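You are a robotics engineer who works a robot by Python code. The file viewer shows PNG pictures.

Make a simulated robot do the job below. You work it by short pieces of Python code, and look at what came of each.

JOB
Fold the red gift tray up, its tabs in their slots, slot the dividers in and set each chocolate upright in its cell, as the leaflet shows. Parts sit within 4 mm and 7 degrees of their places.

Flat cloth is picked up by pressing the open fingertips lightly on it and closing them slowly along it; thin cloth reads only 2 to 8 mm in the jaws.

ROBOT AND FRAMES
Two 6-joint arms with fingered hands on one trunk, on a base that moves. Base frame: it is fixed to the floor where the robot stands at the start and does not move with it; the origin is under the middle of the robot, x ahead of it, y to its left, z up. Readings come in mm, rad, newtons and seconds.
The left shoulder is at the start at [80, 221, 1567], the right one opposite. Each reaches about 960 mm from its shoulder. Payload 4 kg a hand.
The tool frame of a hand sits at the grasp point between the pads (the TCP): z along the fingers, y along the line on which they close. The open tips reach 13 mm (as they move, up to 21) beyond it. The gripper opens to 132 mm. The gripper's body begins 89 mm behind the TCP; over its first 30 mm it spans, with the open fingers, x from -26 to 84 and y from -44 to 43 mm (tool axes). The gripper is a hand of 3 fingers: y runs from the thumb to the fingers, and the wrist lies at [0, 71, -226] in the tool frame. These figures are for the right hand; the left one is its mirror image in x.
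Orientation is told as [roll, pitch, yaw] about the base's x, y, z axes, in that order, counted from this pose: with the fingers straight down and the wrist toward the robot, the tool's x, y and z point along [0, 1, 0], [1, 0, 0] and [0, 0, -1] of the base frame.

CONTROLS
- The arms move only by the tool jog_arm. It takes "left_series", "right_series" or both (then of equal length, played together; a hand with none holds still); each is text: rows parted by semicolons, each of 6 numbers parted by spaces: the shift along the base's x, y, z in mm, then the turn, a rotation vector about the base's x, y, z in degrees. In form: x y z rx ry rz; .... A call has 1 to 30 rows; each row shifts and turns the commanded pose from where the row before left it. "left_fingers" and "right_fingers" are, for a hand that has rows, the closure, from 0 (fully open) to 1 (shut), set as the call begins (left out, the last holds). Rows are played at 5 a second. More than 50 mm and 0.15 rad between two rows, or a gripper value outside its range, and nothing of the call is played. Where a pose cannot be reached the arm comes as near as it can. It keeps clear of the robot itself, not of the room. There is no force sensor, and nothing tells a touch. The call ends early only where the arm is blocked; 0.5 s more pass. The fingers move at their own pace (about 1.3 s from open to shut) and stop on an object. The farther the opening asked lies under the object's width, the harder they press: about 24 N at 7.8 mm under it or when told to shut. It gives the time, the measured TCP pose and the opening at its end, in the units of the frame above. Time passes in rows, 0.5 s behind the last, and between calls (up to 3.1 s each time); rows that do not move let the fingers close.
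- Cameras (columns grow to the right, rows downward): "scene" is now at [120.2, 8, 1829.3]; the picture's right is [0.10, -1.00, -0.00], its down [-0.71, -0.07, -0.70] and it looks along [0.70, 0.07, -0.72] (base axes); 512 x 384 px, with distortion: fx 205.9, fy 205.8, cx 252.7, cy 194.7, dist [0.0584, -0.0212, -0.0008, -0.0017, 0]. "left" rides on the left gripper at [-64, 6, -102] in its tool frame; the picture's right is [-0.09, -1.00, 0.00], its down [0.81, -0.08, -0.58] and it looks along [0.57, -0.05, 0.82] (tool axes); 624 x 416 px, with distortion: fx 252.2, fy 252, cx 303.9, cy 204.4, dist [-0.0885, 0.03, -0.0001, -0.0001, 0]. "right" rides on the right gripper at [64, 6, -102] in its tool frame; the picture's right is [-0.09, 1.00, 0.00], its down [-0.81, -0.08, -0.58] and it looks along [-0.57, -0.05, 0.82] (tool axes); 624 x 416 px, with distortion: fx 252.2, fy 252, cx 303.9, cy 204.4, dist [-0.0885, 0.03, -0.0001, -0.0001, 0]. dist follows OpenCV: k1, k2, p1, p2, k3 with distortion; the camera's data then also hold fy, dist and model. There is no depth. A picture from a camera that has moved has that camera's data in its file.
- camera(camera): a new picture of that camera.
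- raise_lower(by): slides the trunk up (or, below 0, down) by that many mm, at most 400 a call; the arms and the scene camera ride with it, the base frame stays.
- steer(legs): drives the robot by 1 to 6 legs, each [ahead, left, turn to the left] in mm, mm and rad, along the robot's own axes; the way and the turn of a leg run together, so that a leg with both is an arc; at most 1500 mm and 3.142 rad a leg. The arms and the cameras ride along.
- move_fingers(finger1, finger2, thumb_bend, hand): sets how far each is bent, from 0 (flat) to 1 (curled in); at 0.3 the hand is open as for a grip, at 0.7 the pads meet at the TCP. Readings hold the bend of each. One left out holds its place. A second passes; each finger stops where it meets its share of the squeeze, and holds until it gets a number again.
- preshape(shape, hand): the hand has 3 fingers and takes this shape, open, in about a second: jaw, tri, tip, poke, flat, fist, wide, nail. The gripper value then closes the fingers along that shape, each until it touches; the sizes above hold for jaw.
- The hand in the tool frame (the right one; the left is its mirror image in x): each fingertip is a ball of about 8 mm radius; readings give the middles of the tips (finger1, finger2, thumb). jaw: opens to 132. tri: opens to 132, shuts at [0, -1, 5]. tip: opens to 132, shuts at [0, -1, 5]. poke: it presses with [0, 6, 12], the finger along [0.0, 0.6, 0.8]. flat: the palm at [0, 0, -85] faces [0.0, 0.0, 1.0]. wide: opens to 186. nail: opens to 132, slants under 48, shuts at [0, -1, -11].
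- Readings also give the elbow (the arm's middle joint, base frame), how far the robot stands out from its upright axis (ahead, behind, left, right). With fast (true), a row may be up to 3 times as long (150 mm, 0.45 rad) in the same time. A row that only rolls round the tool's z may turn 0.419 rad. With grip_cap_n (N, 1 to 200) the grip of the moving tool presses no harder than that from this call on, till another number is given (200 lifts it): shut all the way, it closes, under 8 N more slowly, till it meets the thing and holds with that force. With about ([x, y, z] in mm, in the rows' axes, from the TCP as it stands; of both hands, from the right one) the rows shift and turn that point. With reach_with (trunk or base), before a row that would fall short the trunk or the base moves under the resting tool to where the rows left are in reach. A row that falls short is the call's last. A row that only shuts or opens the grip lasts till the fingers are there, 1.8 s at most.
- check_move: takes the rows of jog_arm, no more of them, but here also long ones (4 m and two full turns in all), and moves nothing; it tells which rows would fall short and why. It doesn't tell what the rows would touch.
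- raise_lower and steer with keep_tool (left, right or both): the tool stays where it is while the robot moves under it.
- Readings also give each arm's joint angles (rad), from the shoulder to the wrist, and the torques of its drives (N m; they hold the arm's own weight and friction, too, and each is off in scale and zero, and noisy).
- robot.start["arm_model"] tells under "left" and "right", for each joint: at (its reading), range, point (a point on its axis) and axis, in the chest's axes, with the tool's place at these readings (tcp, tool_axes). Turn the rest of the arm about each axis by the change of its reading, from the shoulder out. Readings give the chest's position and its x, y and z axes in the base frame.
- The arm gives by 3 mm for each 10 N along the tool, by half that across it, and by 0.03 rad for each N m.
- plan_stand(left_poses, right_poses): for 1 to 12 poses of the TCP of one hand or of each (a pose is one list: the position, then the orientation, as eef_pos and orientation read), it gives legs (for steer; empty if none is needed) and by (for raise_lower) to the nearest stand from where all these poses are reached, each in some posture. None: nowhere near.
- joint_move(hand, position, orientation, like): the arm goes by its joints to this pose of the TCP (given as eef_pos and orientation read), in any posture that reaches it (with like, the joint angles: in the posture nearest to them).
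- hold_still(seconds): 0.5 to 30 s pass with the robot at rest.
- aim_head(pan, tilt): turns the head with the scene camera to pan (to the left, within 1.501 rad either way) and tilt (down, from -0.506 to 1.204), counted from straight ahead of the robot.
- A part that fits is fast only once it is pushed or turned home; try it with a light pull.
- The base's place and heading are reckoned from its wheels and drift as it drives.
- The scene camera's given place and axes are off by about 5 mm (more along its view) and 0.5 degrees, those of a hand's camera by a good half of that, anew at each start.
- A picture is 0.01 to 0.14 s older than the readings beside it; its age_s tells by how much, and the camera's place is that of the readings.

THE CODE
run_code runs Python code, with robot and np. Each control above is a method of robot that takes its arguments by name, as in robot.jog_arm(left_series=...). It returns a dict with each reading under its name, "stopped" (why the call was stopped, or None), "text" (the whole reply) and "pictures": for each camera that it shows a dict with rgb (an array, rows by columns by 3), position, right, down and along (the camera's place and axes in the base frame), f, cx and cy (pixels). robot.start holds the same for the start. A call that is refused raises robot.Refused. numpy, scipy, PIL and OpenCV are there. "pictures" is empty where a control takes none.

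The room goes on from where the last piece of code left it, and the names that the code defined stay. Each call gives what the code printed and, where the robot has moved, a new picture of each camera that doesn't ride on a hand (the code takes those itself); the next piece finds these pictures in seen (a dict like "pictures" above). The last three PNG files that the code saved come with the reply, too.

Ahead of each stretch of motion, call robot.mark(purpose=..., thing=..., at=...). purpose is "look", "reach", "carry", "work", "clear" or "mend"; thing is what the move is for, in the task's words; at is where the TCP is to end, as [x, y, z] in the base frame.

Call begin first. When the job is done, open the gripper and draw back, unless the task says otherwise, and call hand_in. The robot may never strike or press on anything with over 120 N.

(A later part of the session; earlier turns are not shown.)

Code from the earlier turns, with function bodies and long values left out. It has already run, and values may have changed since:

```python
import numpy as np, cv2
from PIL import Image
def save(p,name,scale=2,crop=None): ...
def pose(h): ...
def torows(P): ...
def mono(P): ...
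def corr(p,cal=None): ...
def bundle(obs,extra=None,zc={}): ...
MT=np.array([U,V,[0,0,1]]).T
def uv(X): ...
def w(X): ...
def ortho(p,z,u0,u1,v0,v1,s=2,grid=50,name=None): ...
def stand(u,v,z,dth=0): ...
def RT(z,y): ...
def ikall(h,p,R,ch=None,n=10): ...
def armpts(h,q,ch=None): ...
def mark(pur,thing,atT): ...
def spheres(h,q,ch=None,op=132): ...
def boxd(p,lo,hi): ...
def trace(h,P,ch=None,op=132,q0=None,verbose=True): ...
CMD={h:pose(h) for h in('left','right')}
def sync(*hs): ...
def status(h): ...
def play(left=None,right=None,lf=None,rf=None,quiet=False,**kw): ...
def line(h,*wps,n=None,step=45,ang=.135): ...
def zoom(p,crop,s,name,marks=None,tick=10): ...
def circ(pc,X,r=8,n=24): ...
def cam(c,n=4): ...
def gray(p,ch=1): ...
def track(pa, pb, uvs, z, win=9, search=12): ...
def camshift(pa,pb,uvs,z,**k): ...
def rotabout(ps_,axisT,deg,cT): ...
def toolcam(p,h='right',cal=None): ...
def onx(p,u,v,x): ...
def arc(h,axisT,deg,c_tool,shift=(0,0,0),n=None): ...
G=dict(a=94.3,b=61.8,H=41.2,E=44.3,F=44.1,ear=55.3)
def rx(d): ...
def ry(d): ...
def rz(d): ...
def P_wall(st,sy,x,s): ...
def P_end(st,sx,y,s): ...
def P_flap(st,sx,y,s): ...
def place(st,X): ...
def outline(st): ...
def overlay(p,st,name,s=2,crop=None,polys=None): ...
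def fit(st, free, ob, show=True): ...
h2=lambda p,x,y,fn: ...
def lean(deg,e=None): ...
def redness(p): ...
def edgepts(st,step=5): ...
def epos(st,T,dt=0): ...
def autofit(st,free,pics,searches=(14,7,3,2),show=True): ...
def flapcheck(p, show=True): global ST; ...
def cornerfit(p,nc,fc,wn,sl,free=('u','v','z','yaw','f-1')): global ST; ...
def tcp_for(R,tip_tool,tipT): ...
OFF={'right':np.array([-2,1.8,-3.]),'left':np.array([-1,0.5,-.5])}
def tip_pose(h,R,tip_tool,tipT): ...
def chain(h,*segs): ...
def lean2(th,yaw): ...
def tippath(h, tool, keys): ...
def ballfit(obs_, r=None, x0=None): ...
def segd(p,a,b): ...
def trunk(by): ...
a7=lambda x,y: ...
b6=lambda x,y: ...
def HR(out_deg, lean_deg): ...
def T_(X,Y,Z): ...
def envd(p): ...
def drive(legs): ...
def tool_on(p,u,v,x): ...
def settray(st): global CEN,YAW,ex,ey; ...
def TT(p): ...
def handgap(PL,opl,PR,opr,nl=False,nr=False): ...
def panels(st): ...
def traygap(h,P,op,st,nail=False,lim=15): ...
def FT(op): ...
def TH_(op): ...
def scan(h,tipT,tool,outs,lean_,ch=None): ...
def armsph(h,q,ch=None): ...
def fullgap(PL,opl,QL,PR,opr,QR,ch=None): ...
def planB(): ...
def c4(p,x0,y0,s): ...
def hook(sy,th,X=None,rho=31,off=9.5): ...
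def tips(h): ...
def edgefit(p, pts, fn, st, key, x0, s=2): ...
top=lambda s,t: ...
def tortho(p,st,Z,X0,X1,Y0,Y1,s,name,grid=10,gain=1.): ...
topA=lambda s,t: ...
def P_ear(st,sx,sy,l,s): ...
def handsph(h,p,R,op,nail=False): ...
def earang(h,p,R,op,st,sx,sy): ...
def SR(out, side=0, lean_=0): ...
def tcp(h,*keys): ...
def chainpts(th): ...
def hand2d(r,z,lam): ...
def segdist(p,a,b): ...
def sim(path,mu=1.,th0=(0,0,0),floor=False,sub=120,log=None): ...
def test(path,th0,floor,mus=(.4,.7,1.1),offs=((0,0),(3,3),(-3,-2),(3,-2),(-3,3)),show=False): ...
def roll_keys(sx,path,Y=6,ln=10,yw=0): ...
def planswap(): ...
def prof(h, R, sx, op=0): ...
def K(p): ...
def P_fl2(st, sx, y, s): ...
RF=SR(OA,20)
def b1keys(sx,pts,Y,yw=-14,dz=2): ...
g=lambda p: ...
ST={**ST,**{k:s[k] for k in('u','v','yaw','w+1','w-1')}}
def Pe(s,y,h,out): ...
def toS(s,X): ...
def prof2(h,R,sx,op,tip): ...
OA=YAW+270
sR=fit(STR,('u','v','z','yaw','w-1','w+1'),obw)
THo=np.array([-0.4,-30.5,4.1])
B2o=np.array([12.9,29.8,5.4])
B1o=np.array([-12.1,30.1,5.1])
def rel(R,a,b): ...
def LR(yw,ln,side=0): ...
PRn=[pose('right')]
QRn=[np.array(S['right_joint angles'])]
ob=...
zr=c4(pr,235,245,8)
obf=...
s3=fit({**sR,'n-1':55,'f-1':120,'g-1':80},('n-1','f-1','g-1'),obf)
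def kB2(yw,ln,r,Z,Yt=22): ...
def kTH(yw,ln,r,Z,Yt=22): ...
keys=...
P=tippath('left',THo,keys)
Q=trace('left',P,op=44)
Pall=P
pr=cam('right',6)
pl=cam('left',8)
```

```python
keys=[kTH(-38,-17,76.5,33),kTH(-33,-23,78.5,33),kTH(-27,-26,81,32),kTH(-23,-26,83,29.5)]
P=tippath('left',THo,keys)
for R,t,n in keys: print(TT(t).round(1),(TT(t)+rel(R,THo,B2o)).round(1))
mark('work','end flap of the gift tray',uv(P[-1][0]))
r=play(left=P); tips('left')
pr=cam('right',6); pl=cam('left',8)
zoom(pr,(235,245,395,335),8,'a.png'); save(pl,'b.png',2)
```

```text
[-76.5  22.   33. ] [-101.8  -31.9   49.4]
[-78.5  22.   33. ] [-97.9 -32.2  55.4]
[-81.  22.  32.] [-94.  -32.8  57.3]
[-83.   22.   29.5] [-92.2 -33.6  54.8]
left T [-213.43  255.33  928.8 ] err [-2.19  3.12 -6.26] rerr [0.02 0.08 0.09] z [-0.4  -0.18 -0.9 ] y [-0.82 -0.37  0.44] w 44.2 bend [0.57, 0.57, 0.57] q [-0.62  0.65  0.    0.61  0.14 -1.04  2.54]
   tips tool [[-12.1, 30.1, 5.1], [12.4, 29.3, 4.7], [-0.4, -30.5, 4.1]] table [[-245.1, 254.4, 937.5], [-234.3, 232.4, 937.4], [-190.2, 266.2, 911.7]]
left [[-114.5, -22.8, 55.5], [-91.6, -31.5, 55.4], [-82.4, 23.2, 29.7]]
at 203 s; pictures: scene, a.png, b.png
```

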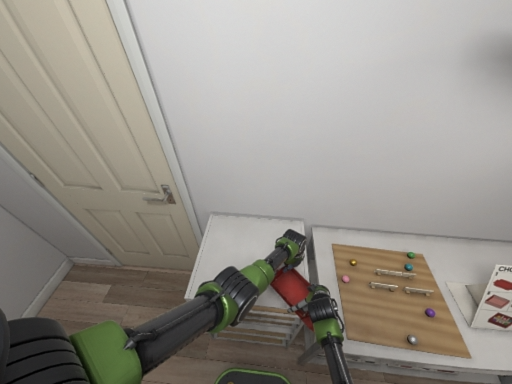

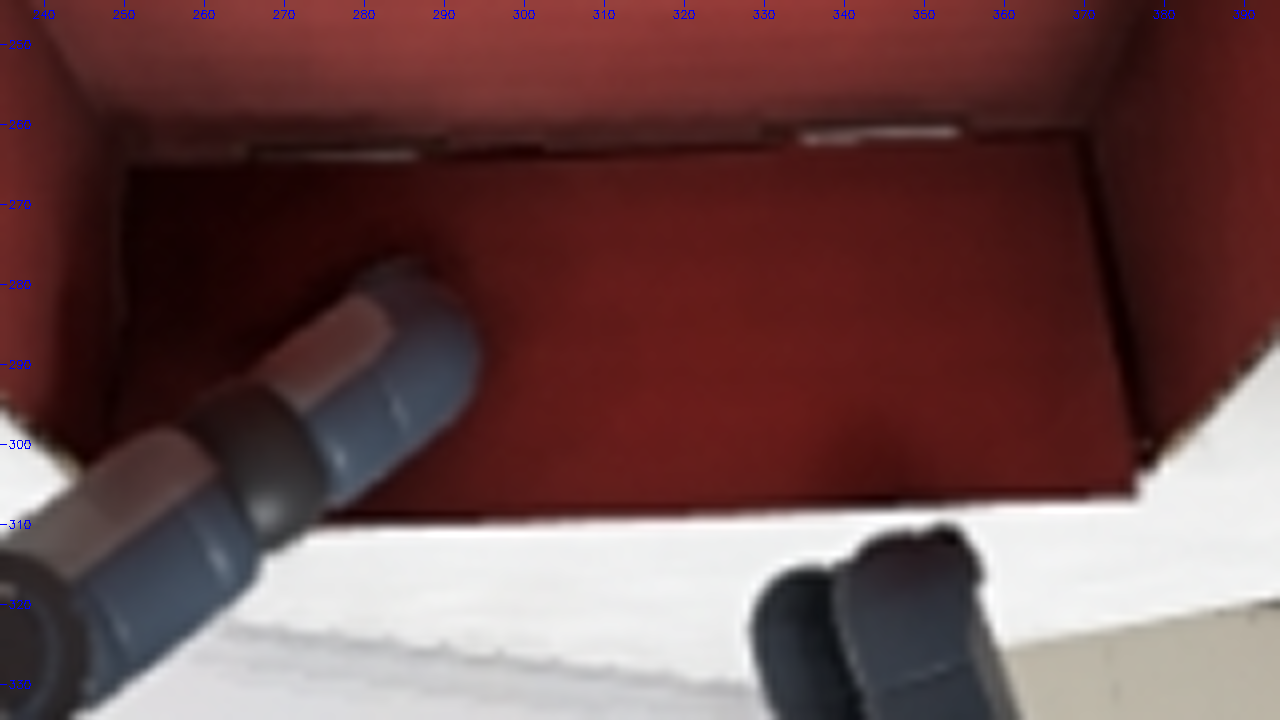

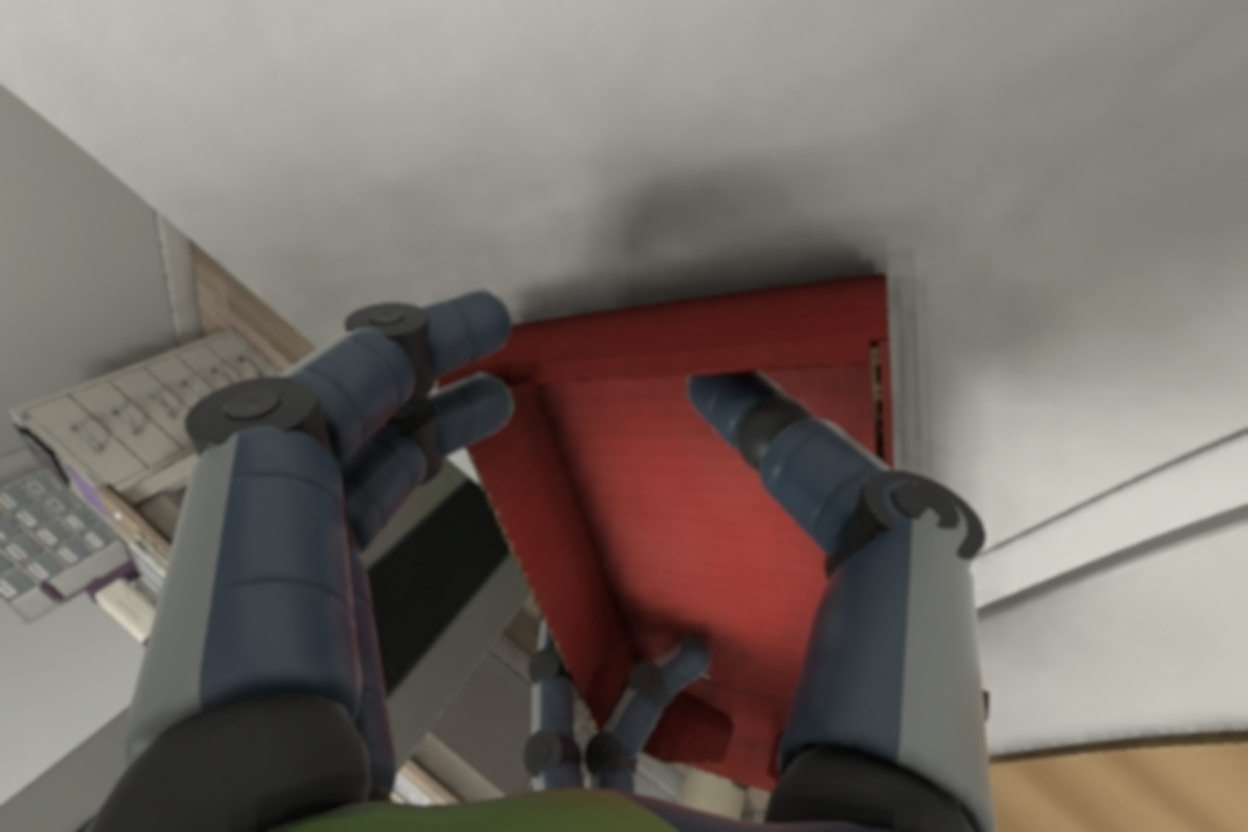

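```python
pr0=pr
keys=[kTH(-23,-26,85.3,28.3),kTH(-23,-26,85.3,25),kTH(-23,-26,85,22)]
P=tippath('left',THo,keys)
mark('work','tabs of the gift tray into their slots',uv(P[-1][0]))
r=play(left=P); tips('left')
pr=cam('right',8); pl=cam('left',8)
zoom(pr,(235,245,395,335),8,'a.png'); save(pl,'b.png',2)
Image.fromarray(np.vstack([cv2.resize(p['rgb'][252:274,240:385],None,fx=8,fy=8,interpolation=cv2.INTER_CUBIC) for p in (pr0,pr)]+[cv2.resize(p['rgb'][294:316,240:385],None,fx=8,fy=8,interpolation=cv2.INTER_CUBIC) for p in (pr0,pr)])).save('c.png')
```

```text
left T [-214.11  257.58  924.9 ] err [-1.41  4.01 -2.66] rerr [-0.03  0.44  0.15] z [-0.41 -0.18 -0.9 ] y [-0.82 -0.37  0.44] w 43.7 bend [0.57, 0.56, 0.57] q [-0.61  0.68  0.    0.53  0.14 -1.01  2.53]
   tips tool [[-12.1, 30.1, 5.1], [11.9, 30.9, 4.8], [-0.4, -29.6, 4.5]] table [[-245.7, 256.6, 933.8], [-236.4, 234.5, 934.3], [-191.9, 268.0, 907.7]]
left [[-116.5, -21.6, 51.8], [-94.6, -31.5, 52.3], [-84.9, 23.4, 25.7]]
at 204 s; pictures: scene, a.png, b.png, c.png
```

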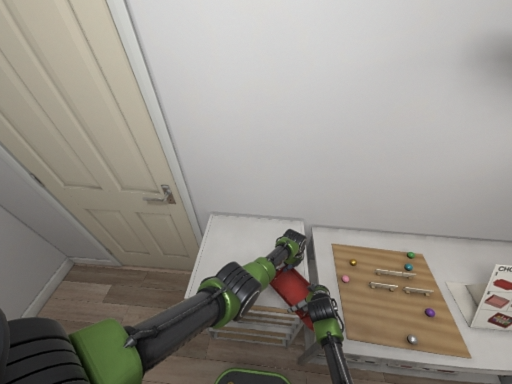

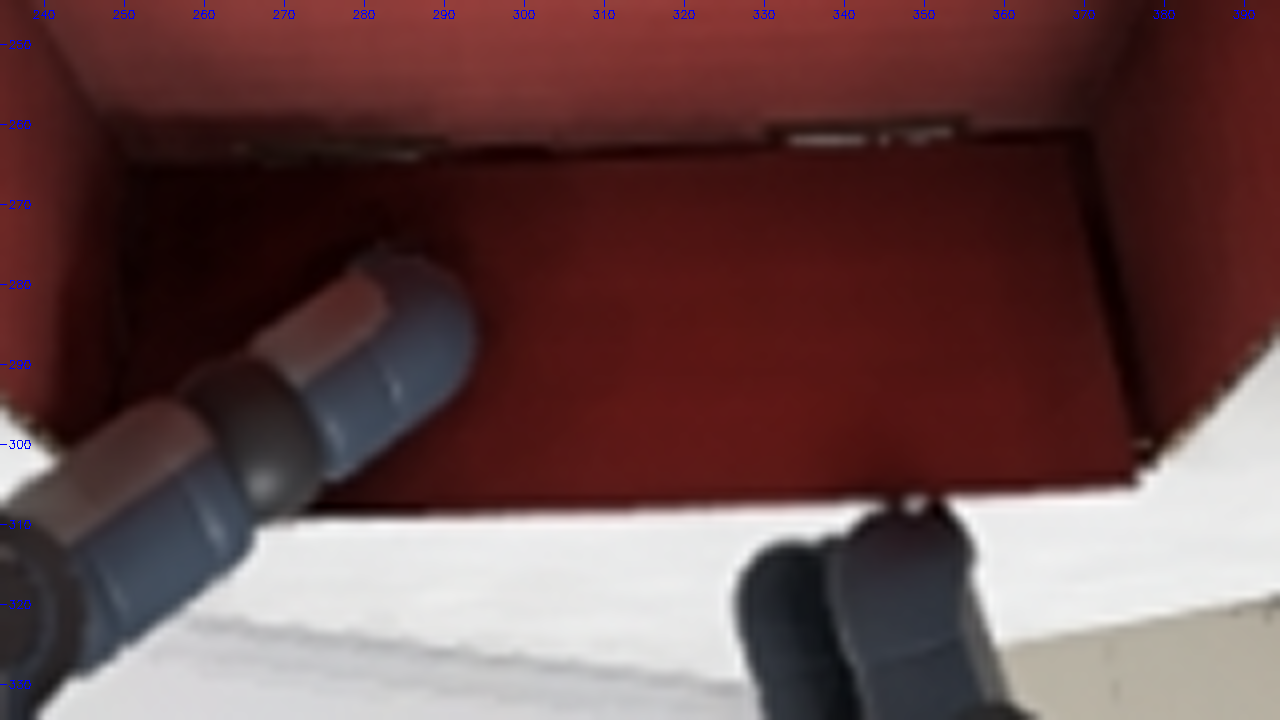

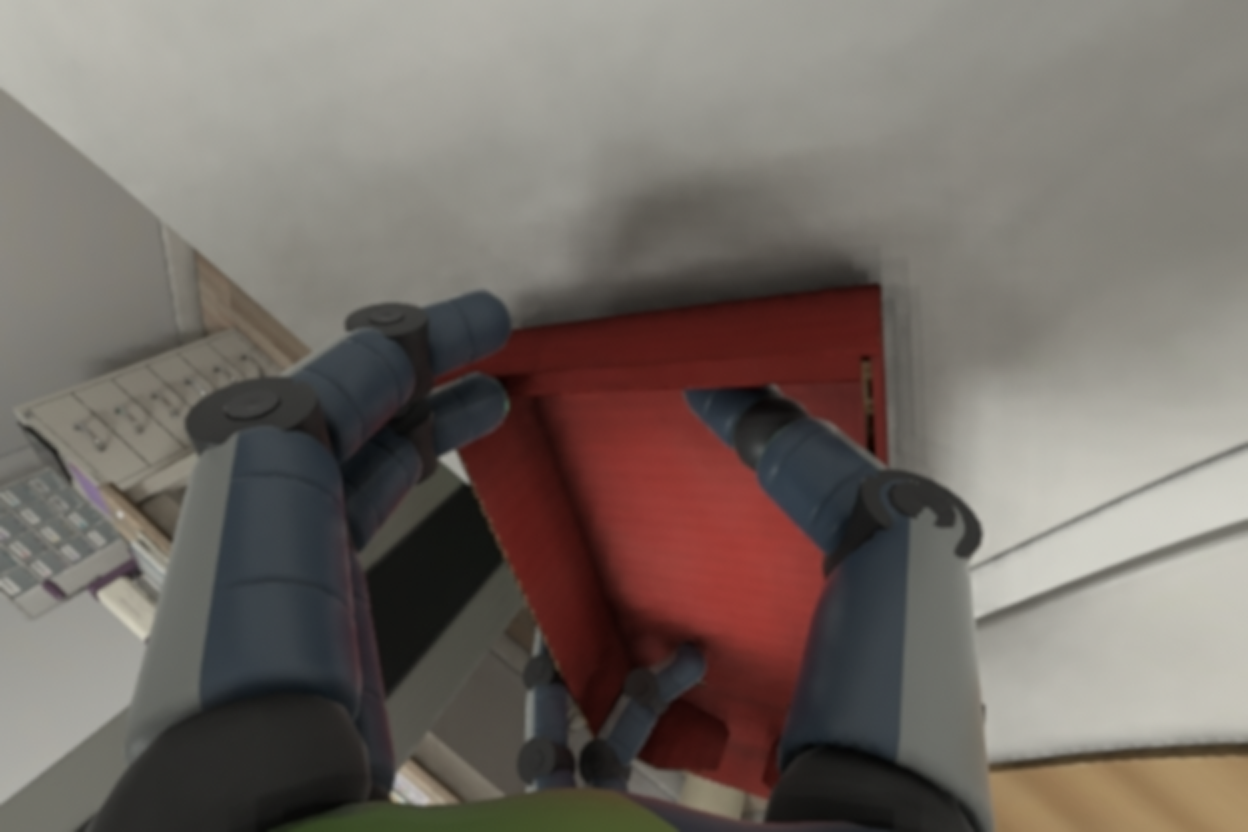

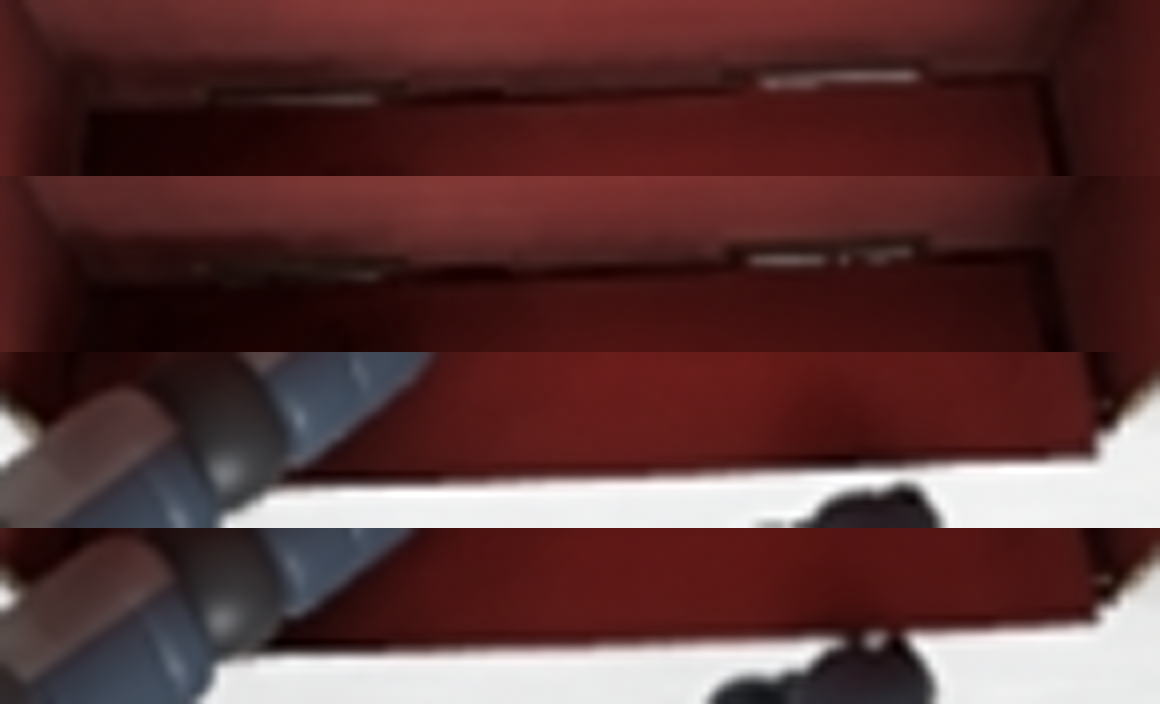

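```python
pr1=pr
keys=[kTH(-22,-26,85.3,19.5),kTH(-21.5,-26,85.3,17.5)]
P=tippath('left',THo,keys)
r=play(left=P); tips('left')
pr=cam('right',8); pl=cam('left',8)
def strips(ps,name='c.png'): Image.fromarray(np.vstack([np.clip(cv2.resize(p['rgb'][254:272,240:385],None,fx=8,fy=8,interpolation=cv2.INTER_CUBIC)*1.8,0,255).astype(np.uint8) for p in ps]+[cv2.resize(p['rgb'][296:314,240:385],None,fx=8,fy=8,interpolation=cv2.INTER_CUBIC) for p in ps])).save(name)
strips([pr0,pr1,pr])
def rimrow(p):
    gr=p['rgb'][:,:,1].astype(float); return np.round([300+((gr[313:315,x].mean()-gr[300:313,x])/(gr[313:315,x].mean()-20)).sum() for x in (300,310,320,365,370)],2)
for p in (pr0,pr1,pr): print(rimrow(p))
```

```text
left T [-212.04  258.39  923.7 ] err [0.59 5.21 0.64] rerr [ 0.11 -0.12 -0.27] z [-0.39 -0.19 -0.9 ] y [-0.81 -0.38  0.44] w 42.9 bend [0.57, 0.55, 0.57] q [-0.61  0.7   0.    0.5   0.15 -0.98  2.54]
   tips tool [[-12.1, 30.1, 5.1], [12.1, 31.9, 5.3], [-0.4, -29.6, 4.5]] table [[-243.7, 256.8, 932.2], [-234.9, 234.2, 932.8], [-189.9, 269.3, 906.7]]
left [[-115.1, -20.1, 50.2], [-93.3, -30.7, 50.8], [-84.3, 25.7, 24.7]]
[310.15 309.52 309.38 307.56 307.55]
[309.19 308.84 308.46 306.62 306.37]
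[306.64 306.37 306.02 304.67 304.35]
at 205 s; pictures: scene, c.png
```

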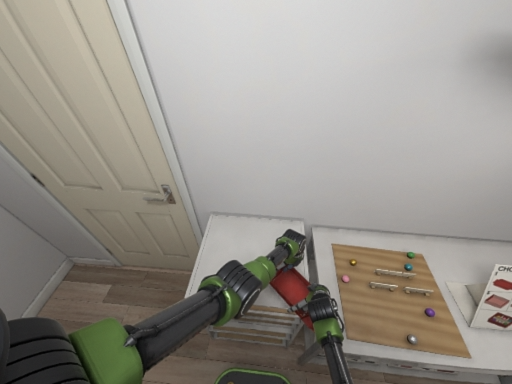

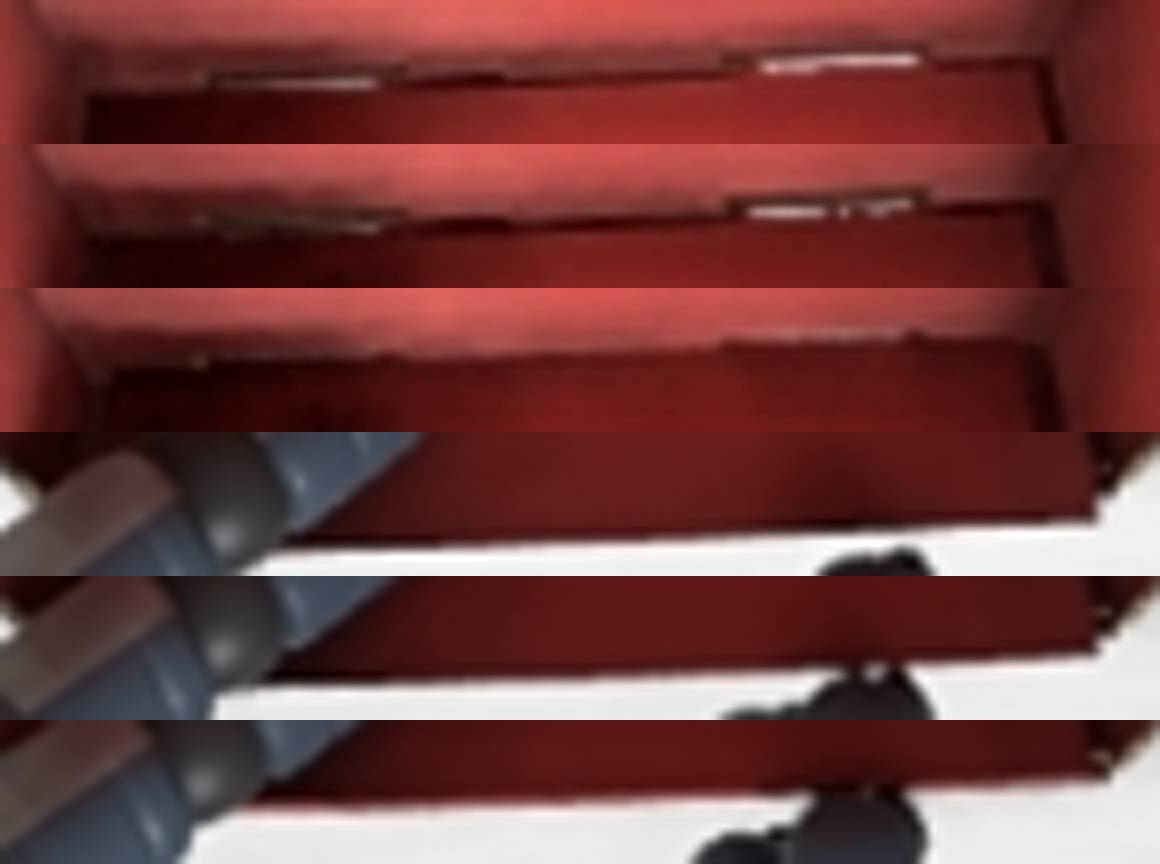

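```python
pr2=pr
keys=[kTH(-26,-26,80.5,19.5),kTH(-26,-26,78,27),kTH(-26,-24,76,36)]
P=tippath('left',THo,keys)
mark('clear','end flap of the gift tray',uv(P[-1][0]))
r=play(left=P); tips('left')
pr=cam('right',8); pl=cam('left',8)
strips([pr1,pr2,pr]); print(rimrow(pr)); save(pl,'b.png',2); save(pr,'a.png',2)
```

```text
left T [-212.14  251.13  933.7 ] err [-4.95  2.67 -6.95] rerr [-0.05  0.42  0.26] z [-0.39 -0.15 -0.91] y [-0.85 -0.33  0.41] w 42.8 bend [0.57, 0.57, 0.57] q [-0.62  0.59  0.    0.73  0.17 -1.09  2.49]
   tips tool [[-12.1, 30.1, 5.1], [12.1, 28.6, 4.9], [0.3, -31.7, 3.8]] table [[-244.0, 251.7, 941.5], [-233.9, 229.7, 941.0], [-186.6, 260.8, 917.1]]
left [[-111.9, -24.1, 59.5], [-89.4, -33.3, 59.0], [-76.1, 21.7, 35.1]]
[307.36 306.68 306.4  304.81 304.65]
at 206 s; pictures: scene, c.png, b.png, a.png
```

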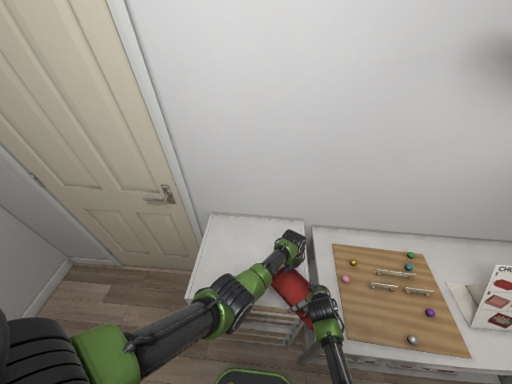

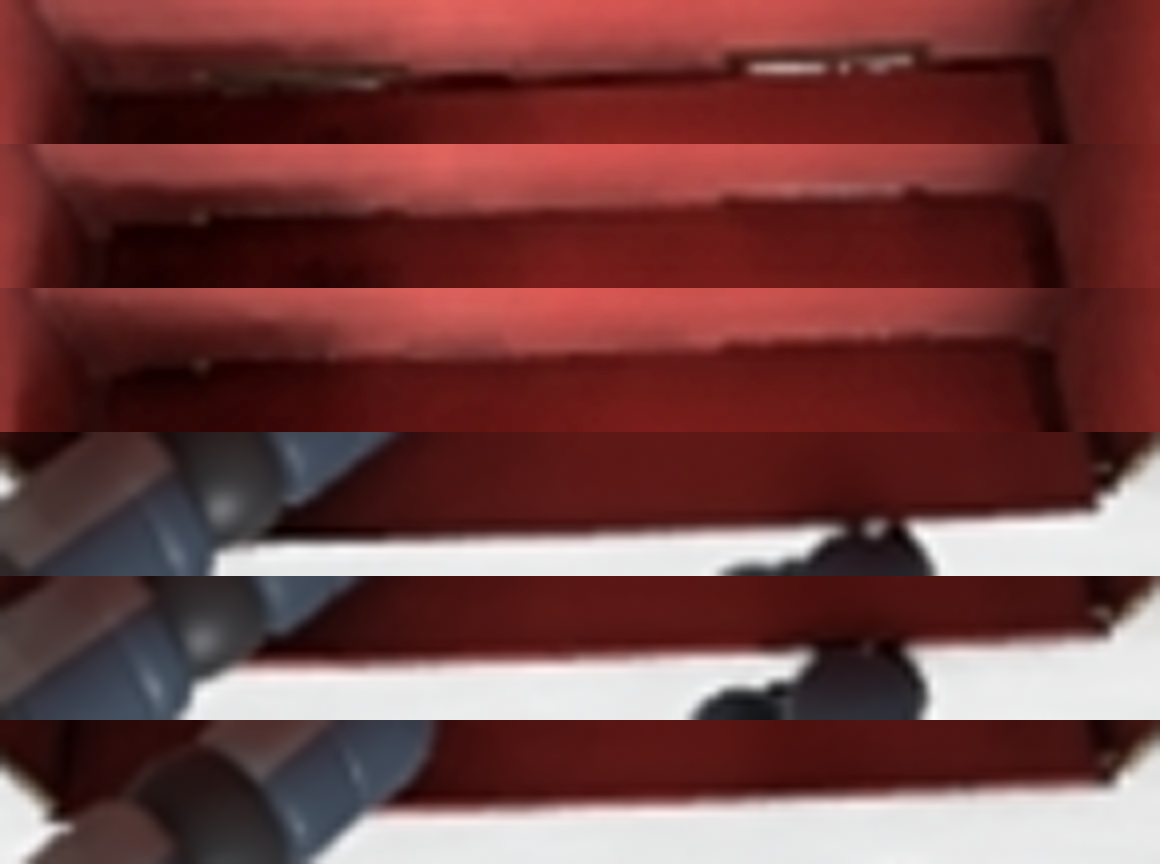

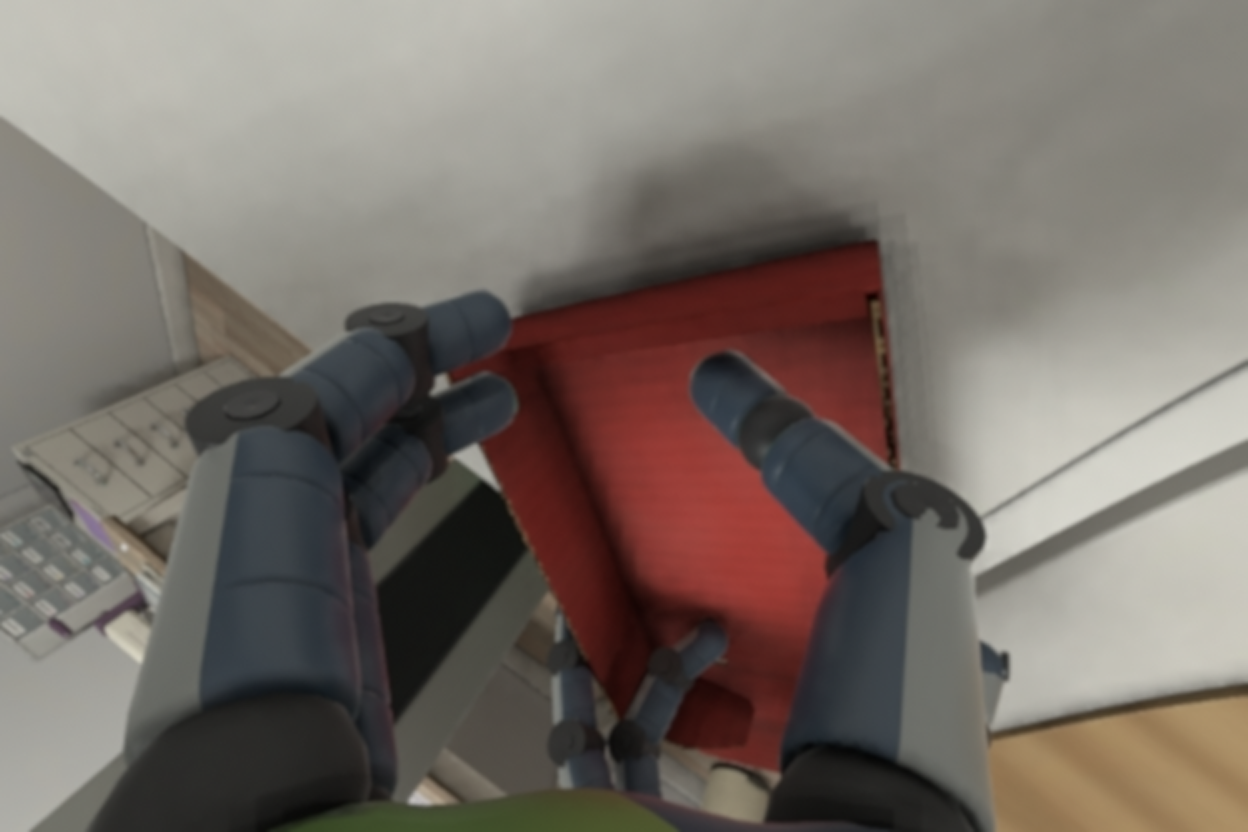

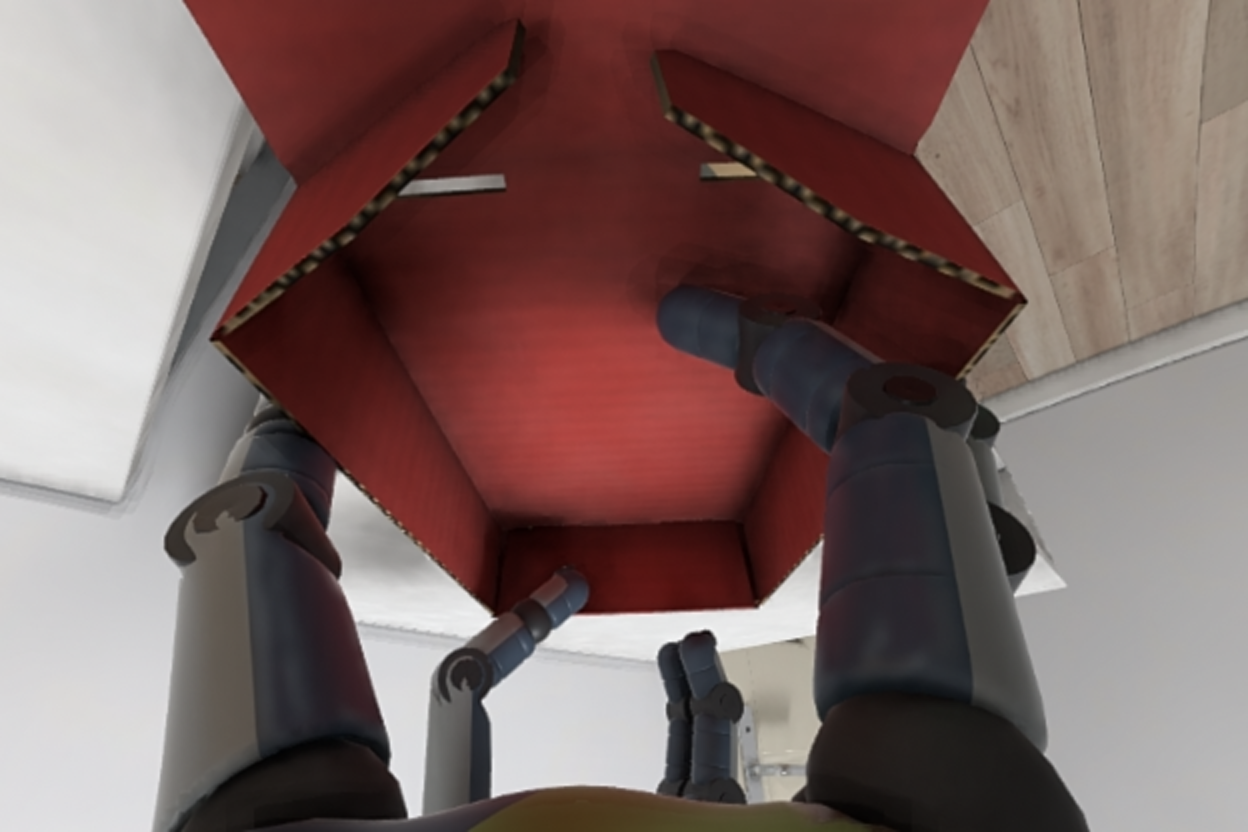

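```python
import linecache
ST.update({'n-1':90,'f-1':180,'g-1':90,'w-1':90,'w+1':90})
STL=dict(ST); STR={**ST,'u':sR['u'],'v':sR['v'],'z':879.7}
def use(h):
    global ST,OA
    ST=STL if h=='left' else STR; settray(ST); OA=YAW+270
# refit right frame on the latest picture
ob=[h2(pr,494,614,lambda s:P_end(s,-1,60.9,G['E'])),h2(pr,757,605,lambda s:P_end(s,-1,-60.9,G['E'])),
     h2(pr,213,340,lambda s:P_wall(s,1,95.2,41.5)),h2(pr,1027,301,lambda s:P_wall(s,-1,95.2,41.5)),
     h2(pr,505,182,lambda s:np.array([91.8,19.2,0.5])),h2(pr,700,172,lambda s:np.array([91.8,-19.2,0.5]))]
s=fit(STR,('u','v','z','yaw','w-1','w+1'),ob); STR.update({k:s[k] for k in('u','v','z','yaw','w-1','w+1')})
use('left')
PLh=tippath('left',THo,[kTH(-24,-26,80.5,30),kTH(-23.5,-26,81.5,24),kTH(-23.5,-26,81.5,21)])
use('right'); tips('right'); print(TT(uv(pose('right')[0])),TT(uv(CMD['right'][0])+OFF['right']))
def hp(h,R,t): return (w(t-OFF[h]),R)
for X,op in ((84,45),(78,55),(76,62),(74,66),(72,66)):
    p,R=hp('right',HR(OA+10,0),T_(X,0,36)); print(X,op,[earang('right',p+MT@OFF['right'],R,op,STR,1,sy) for sy in(-1,1)],traygap('right',[(p,R)],op,{**STR,'e+1+1':0,'e+1-1':0},lim=9))
```

```text
{'u': -150.8, 'v': 194.5, 'z': 878.4, 'yaw': -42.9, 'w-1': 88.6, 'w+1': 91.8} res [1.5 1.5 1.6 1.  1.2 1.1]
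right [[65.7, -18.5, 13.7], [47.1, -78.3, 24.9], [50.6, 81.3, 19.1]]
[55.29  4.26 22.29] [56.37  3.68 16.33]
84 45 [(142, [26.0, 39.0], 'f tip'), (142, [26.0, 39.0], 'thumb tip')] {}
78 55 [(154, [26.0, 39.0], 'f tip'), (156, [29.0, 39.0], 'thumb tip')] {'w-1': (7.8, 'f tip', 0), 'w+1': (7.8, 'thumb tip', 0)}
76 62 [(162, [26.0, 39.0], 'f tip'), (164, [29.0, 39.0], 'thumb tip')] {'w-1': (5.9, 'f tip', 0), 'w+1': (5.8, 'thumb tip', 0)}
74 66 [(166, [26.0, 39.0], 'f tip'), (168, [31.0, 39.0], 'thumb tip')] {'w-1': (4.7, 'f tip', 0), 'w+1': (4.5, 'thumb tip', 0)}
72 66 [(166, [29.0, 39.0], 'f tip'), (168, [31.0, 39.0], 'thumb tip')] {'w-1': (4.7, 'f tip', 0), 'w+1': (4.5, 'thumb tip', 0)}
at 206 s; pictures: none, as the robot has not moved
```

```python
STR.update({'u':-149.4,'v':194.3,'z':879.6,'yaw':-43.,'w-1':89,'w+1':91.5})
use('left'); mark('reach','rim of the gift tray, to hold it',uv(PLh[-1][0])); play(left=PLh); tips('left')
use('right')
t0=TT(uv(CMD['right'][0])+OFF['right'])
P1=tcp('right',(RF,T_(t0[0],t0[1],30),1),(RF,T_(t0[0],t0[1],58),1))
mark('clear','floor of the gift tray',uv(P1[-1][0])); play(right=P1); tips('right')
P2=tcp('right',(SR(OA+2,15),T_(75,3,70),1),(SR(OA+4,10),T_(100,1,72),1),(SR(OA+7,5),T_(120,0,66),1),(SR(OA+10,1),T_(126,0,54),1),(HR(OA+10,0),T_(126,0,44),1),(HR(OA+10,0),T_(126,0,36),1))
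print(traygap('right',P2[1:],62,STR,lim=9)); trace('right',P2,op=62)
mark('reach','ears of the gift tray',uv(P2[-1][0])); play(right=P2,rf=1-62/132); tips('right')
pr=cam('right',4); pl=cam('left',4); overlay(pr,{**STR,'f+1':23},'a.png',2); overlay(pl,STL,'b.png',2)
```

```text
left T [-211.97  256.82  923.4 ] err [-1.74  5.43 -3.16] rerr [-0.14  0.33  0.15] z [-0.41 -0.18 -0.9 ] y [-0.82 -0.36  0.44] w 43.0 bend [0.57, 0.56, 0.57] q [-0.62  0.69  0.    0.51  0.15 -1.    2.52]
   tips tool [[-12.1, 30.1, 5.1], [11.8, 31.2, 4.6], [0.2, -31.1, 4.2]] table [[-243.6, 256.2, 932.2], [-234.7, 234.0, 933.1], [-188.1, 267.1, 905.8]]
left [[-114.6, -20.5, 50.2], [-93.0, -30.7, 51.1], [-81.4, 25.3, 23.8]]
right T [-106.88  158.4   939.5 ] err [-7.18  2.21  2.4 ] rerr [ 0.94 -0.13 -0.05] z [-0.26  0.24 -0.94] y [-0.65 -0.76 -0.01] w 84.1 bend [0.61, 0.22, 0.26] q [-0.11 -0.34  0.    1.83 -0.44 -0.8  -1.98]
   tips tool [[11.6, 22.8, 5.0], [-12.2, 81.9, 2.1], [0.2, -75.3, 5.2]] table [[-114.7, 135.3, 930.4], [-169.4, 104.1, 940.7], [-59.1, 216.7, 935.6]]
right [[65.6, -19.5, 50.8], [46.8, -79.6, 61.1], [50.8, 78.0, 56.0]]
{'e+1+1': (4.8, 'thumb tip', 4)}
right ikerr 0.0 maxdq 0.10 q6 -0.97 -0.8 q7 -2.3 -2.04 {'leaflet': (587, 'cam', 6), 'table': (82, 'finger', 6), 'cab': (39, 'finger', 6), 'wall': (393, 'finger', 0), 'div': (262, 'finger', 6)}
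right T [-56.4  109.53 916.2 ] err [-6.45  3.76  1.1 ] rerr [ 1.07 -0.14  0.36] z [ 0.    0.02 -1.  ] y [-0.54 -0.84 -0.02] w 61.6 bend [0.51, 0.52, 0.51] q [-0.12 -0.35  0.    1.81 -0.54 -0.94 -2.23]
   tips tool [[12.9, 39.2, 4.9], [-11.3, 38.8, 4.6], [0.3, -40.0, 3.4]] table [[-66.7, 69.7, 910.5], [-86.8, 83.0, 911.0], [-34.6, 143.1, 913.5]]
right [[145.5, -34.7, 30.9], [121.6, -38.7, 31.4], [118.9, 40.9, 33.9]]
at 211 s; pictures: scene, a.png, b.png
```

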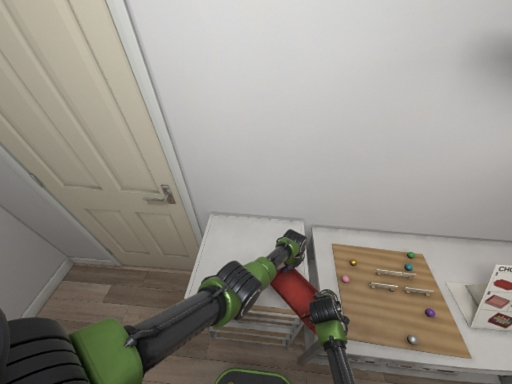

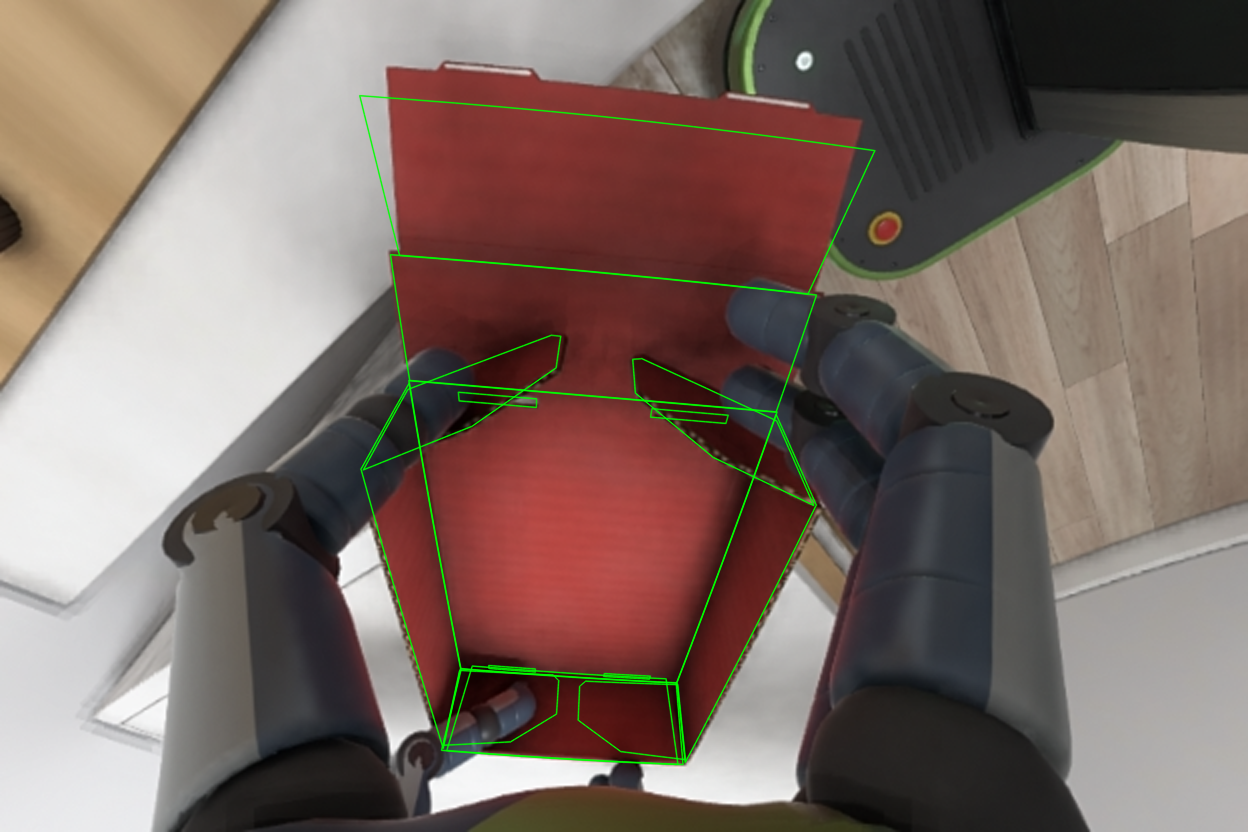

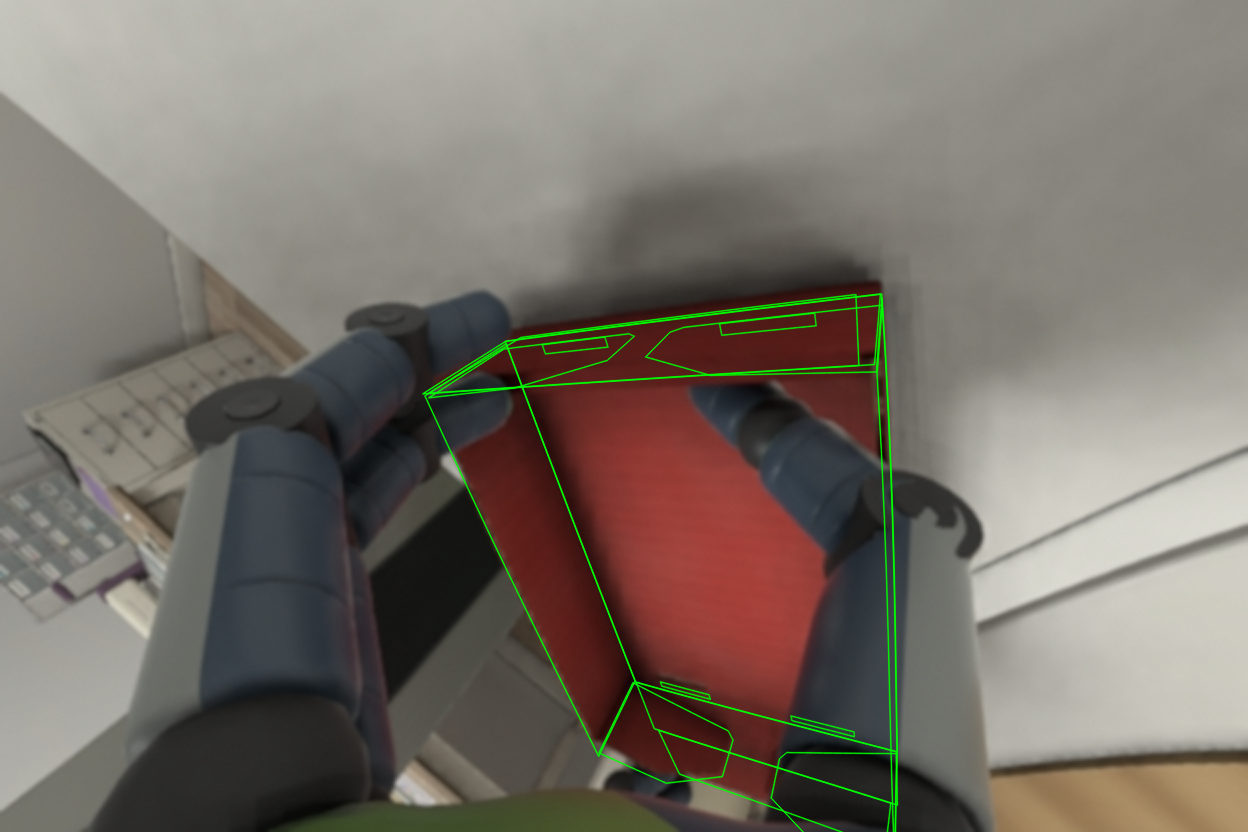

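```python
OFF['right']=np.array([-6.5,3.5,1.0]); RE=HR(OA+10,0)
P=tcp('right',(RE,T_(108,-1,35),1),(RE,T_(92,-1,35),1),(RE,T_(82,-1,35),1),(RE,T_(76,-1,35),1))
print(handgap([pose('left')],44,P,62))
mark('work','ears of the gift tray',uv(P[-1][0])); play(right=P); tips('right')
pr=cam('right',4); overlay(pr,{**STR,'f+1':2,'e+1+1':160,'e+1-1':160},'a.png',2); save(pr,'b.png',2)
```

```text
(79.3, 'wrist', 'wrist', 4)
right T [-94.77 140.87 916.3 ] err [-6.77  2.63  2.7 ] rerr [ 0.97 -0.08  0.42] z [ 0.    0.02 -1.  ] y [-0.54 -0.84 -0.01] w 61.5 bend [0.51, 0.52, 0.51] q [-0.24 -0.25  0.    1.73 -0.59 -1.02 -2.13]
   tips tool [[12.9, 39.2, 4.9], [-12.3, 38.5, 4.8], [0.3, -40.0, 3.4]] table [[-105.0, 101.0, 910.7], [-125.9, 115.1, 911.0], [-73.0, 174.5, 913.5]]
right [[96.1, -38.0, 31.1], [71.2, -41.8, 31.4], [69.4, 37.6, 33.9]]
at 212 s; pictures: scene, a.png, b.png
```

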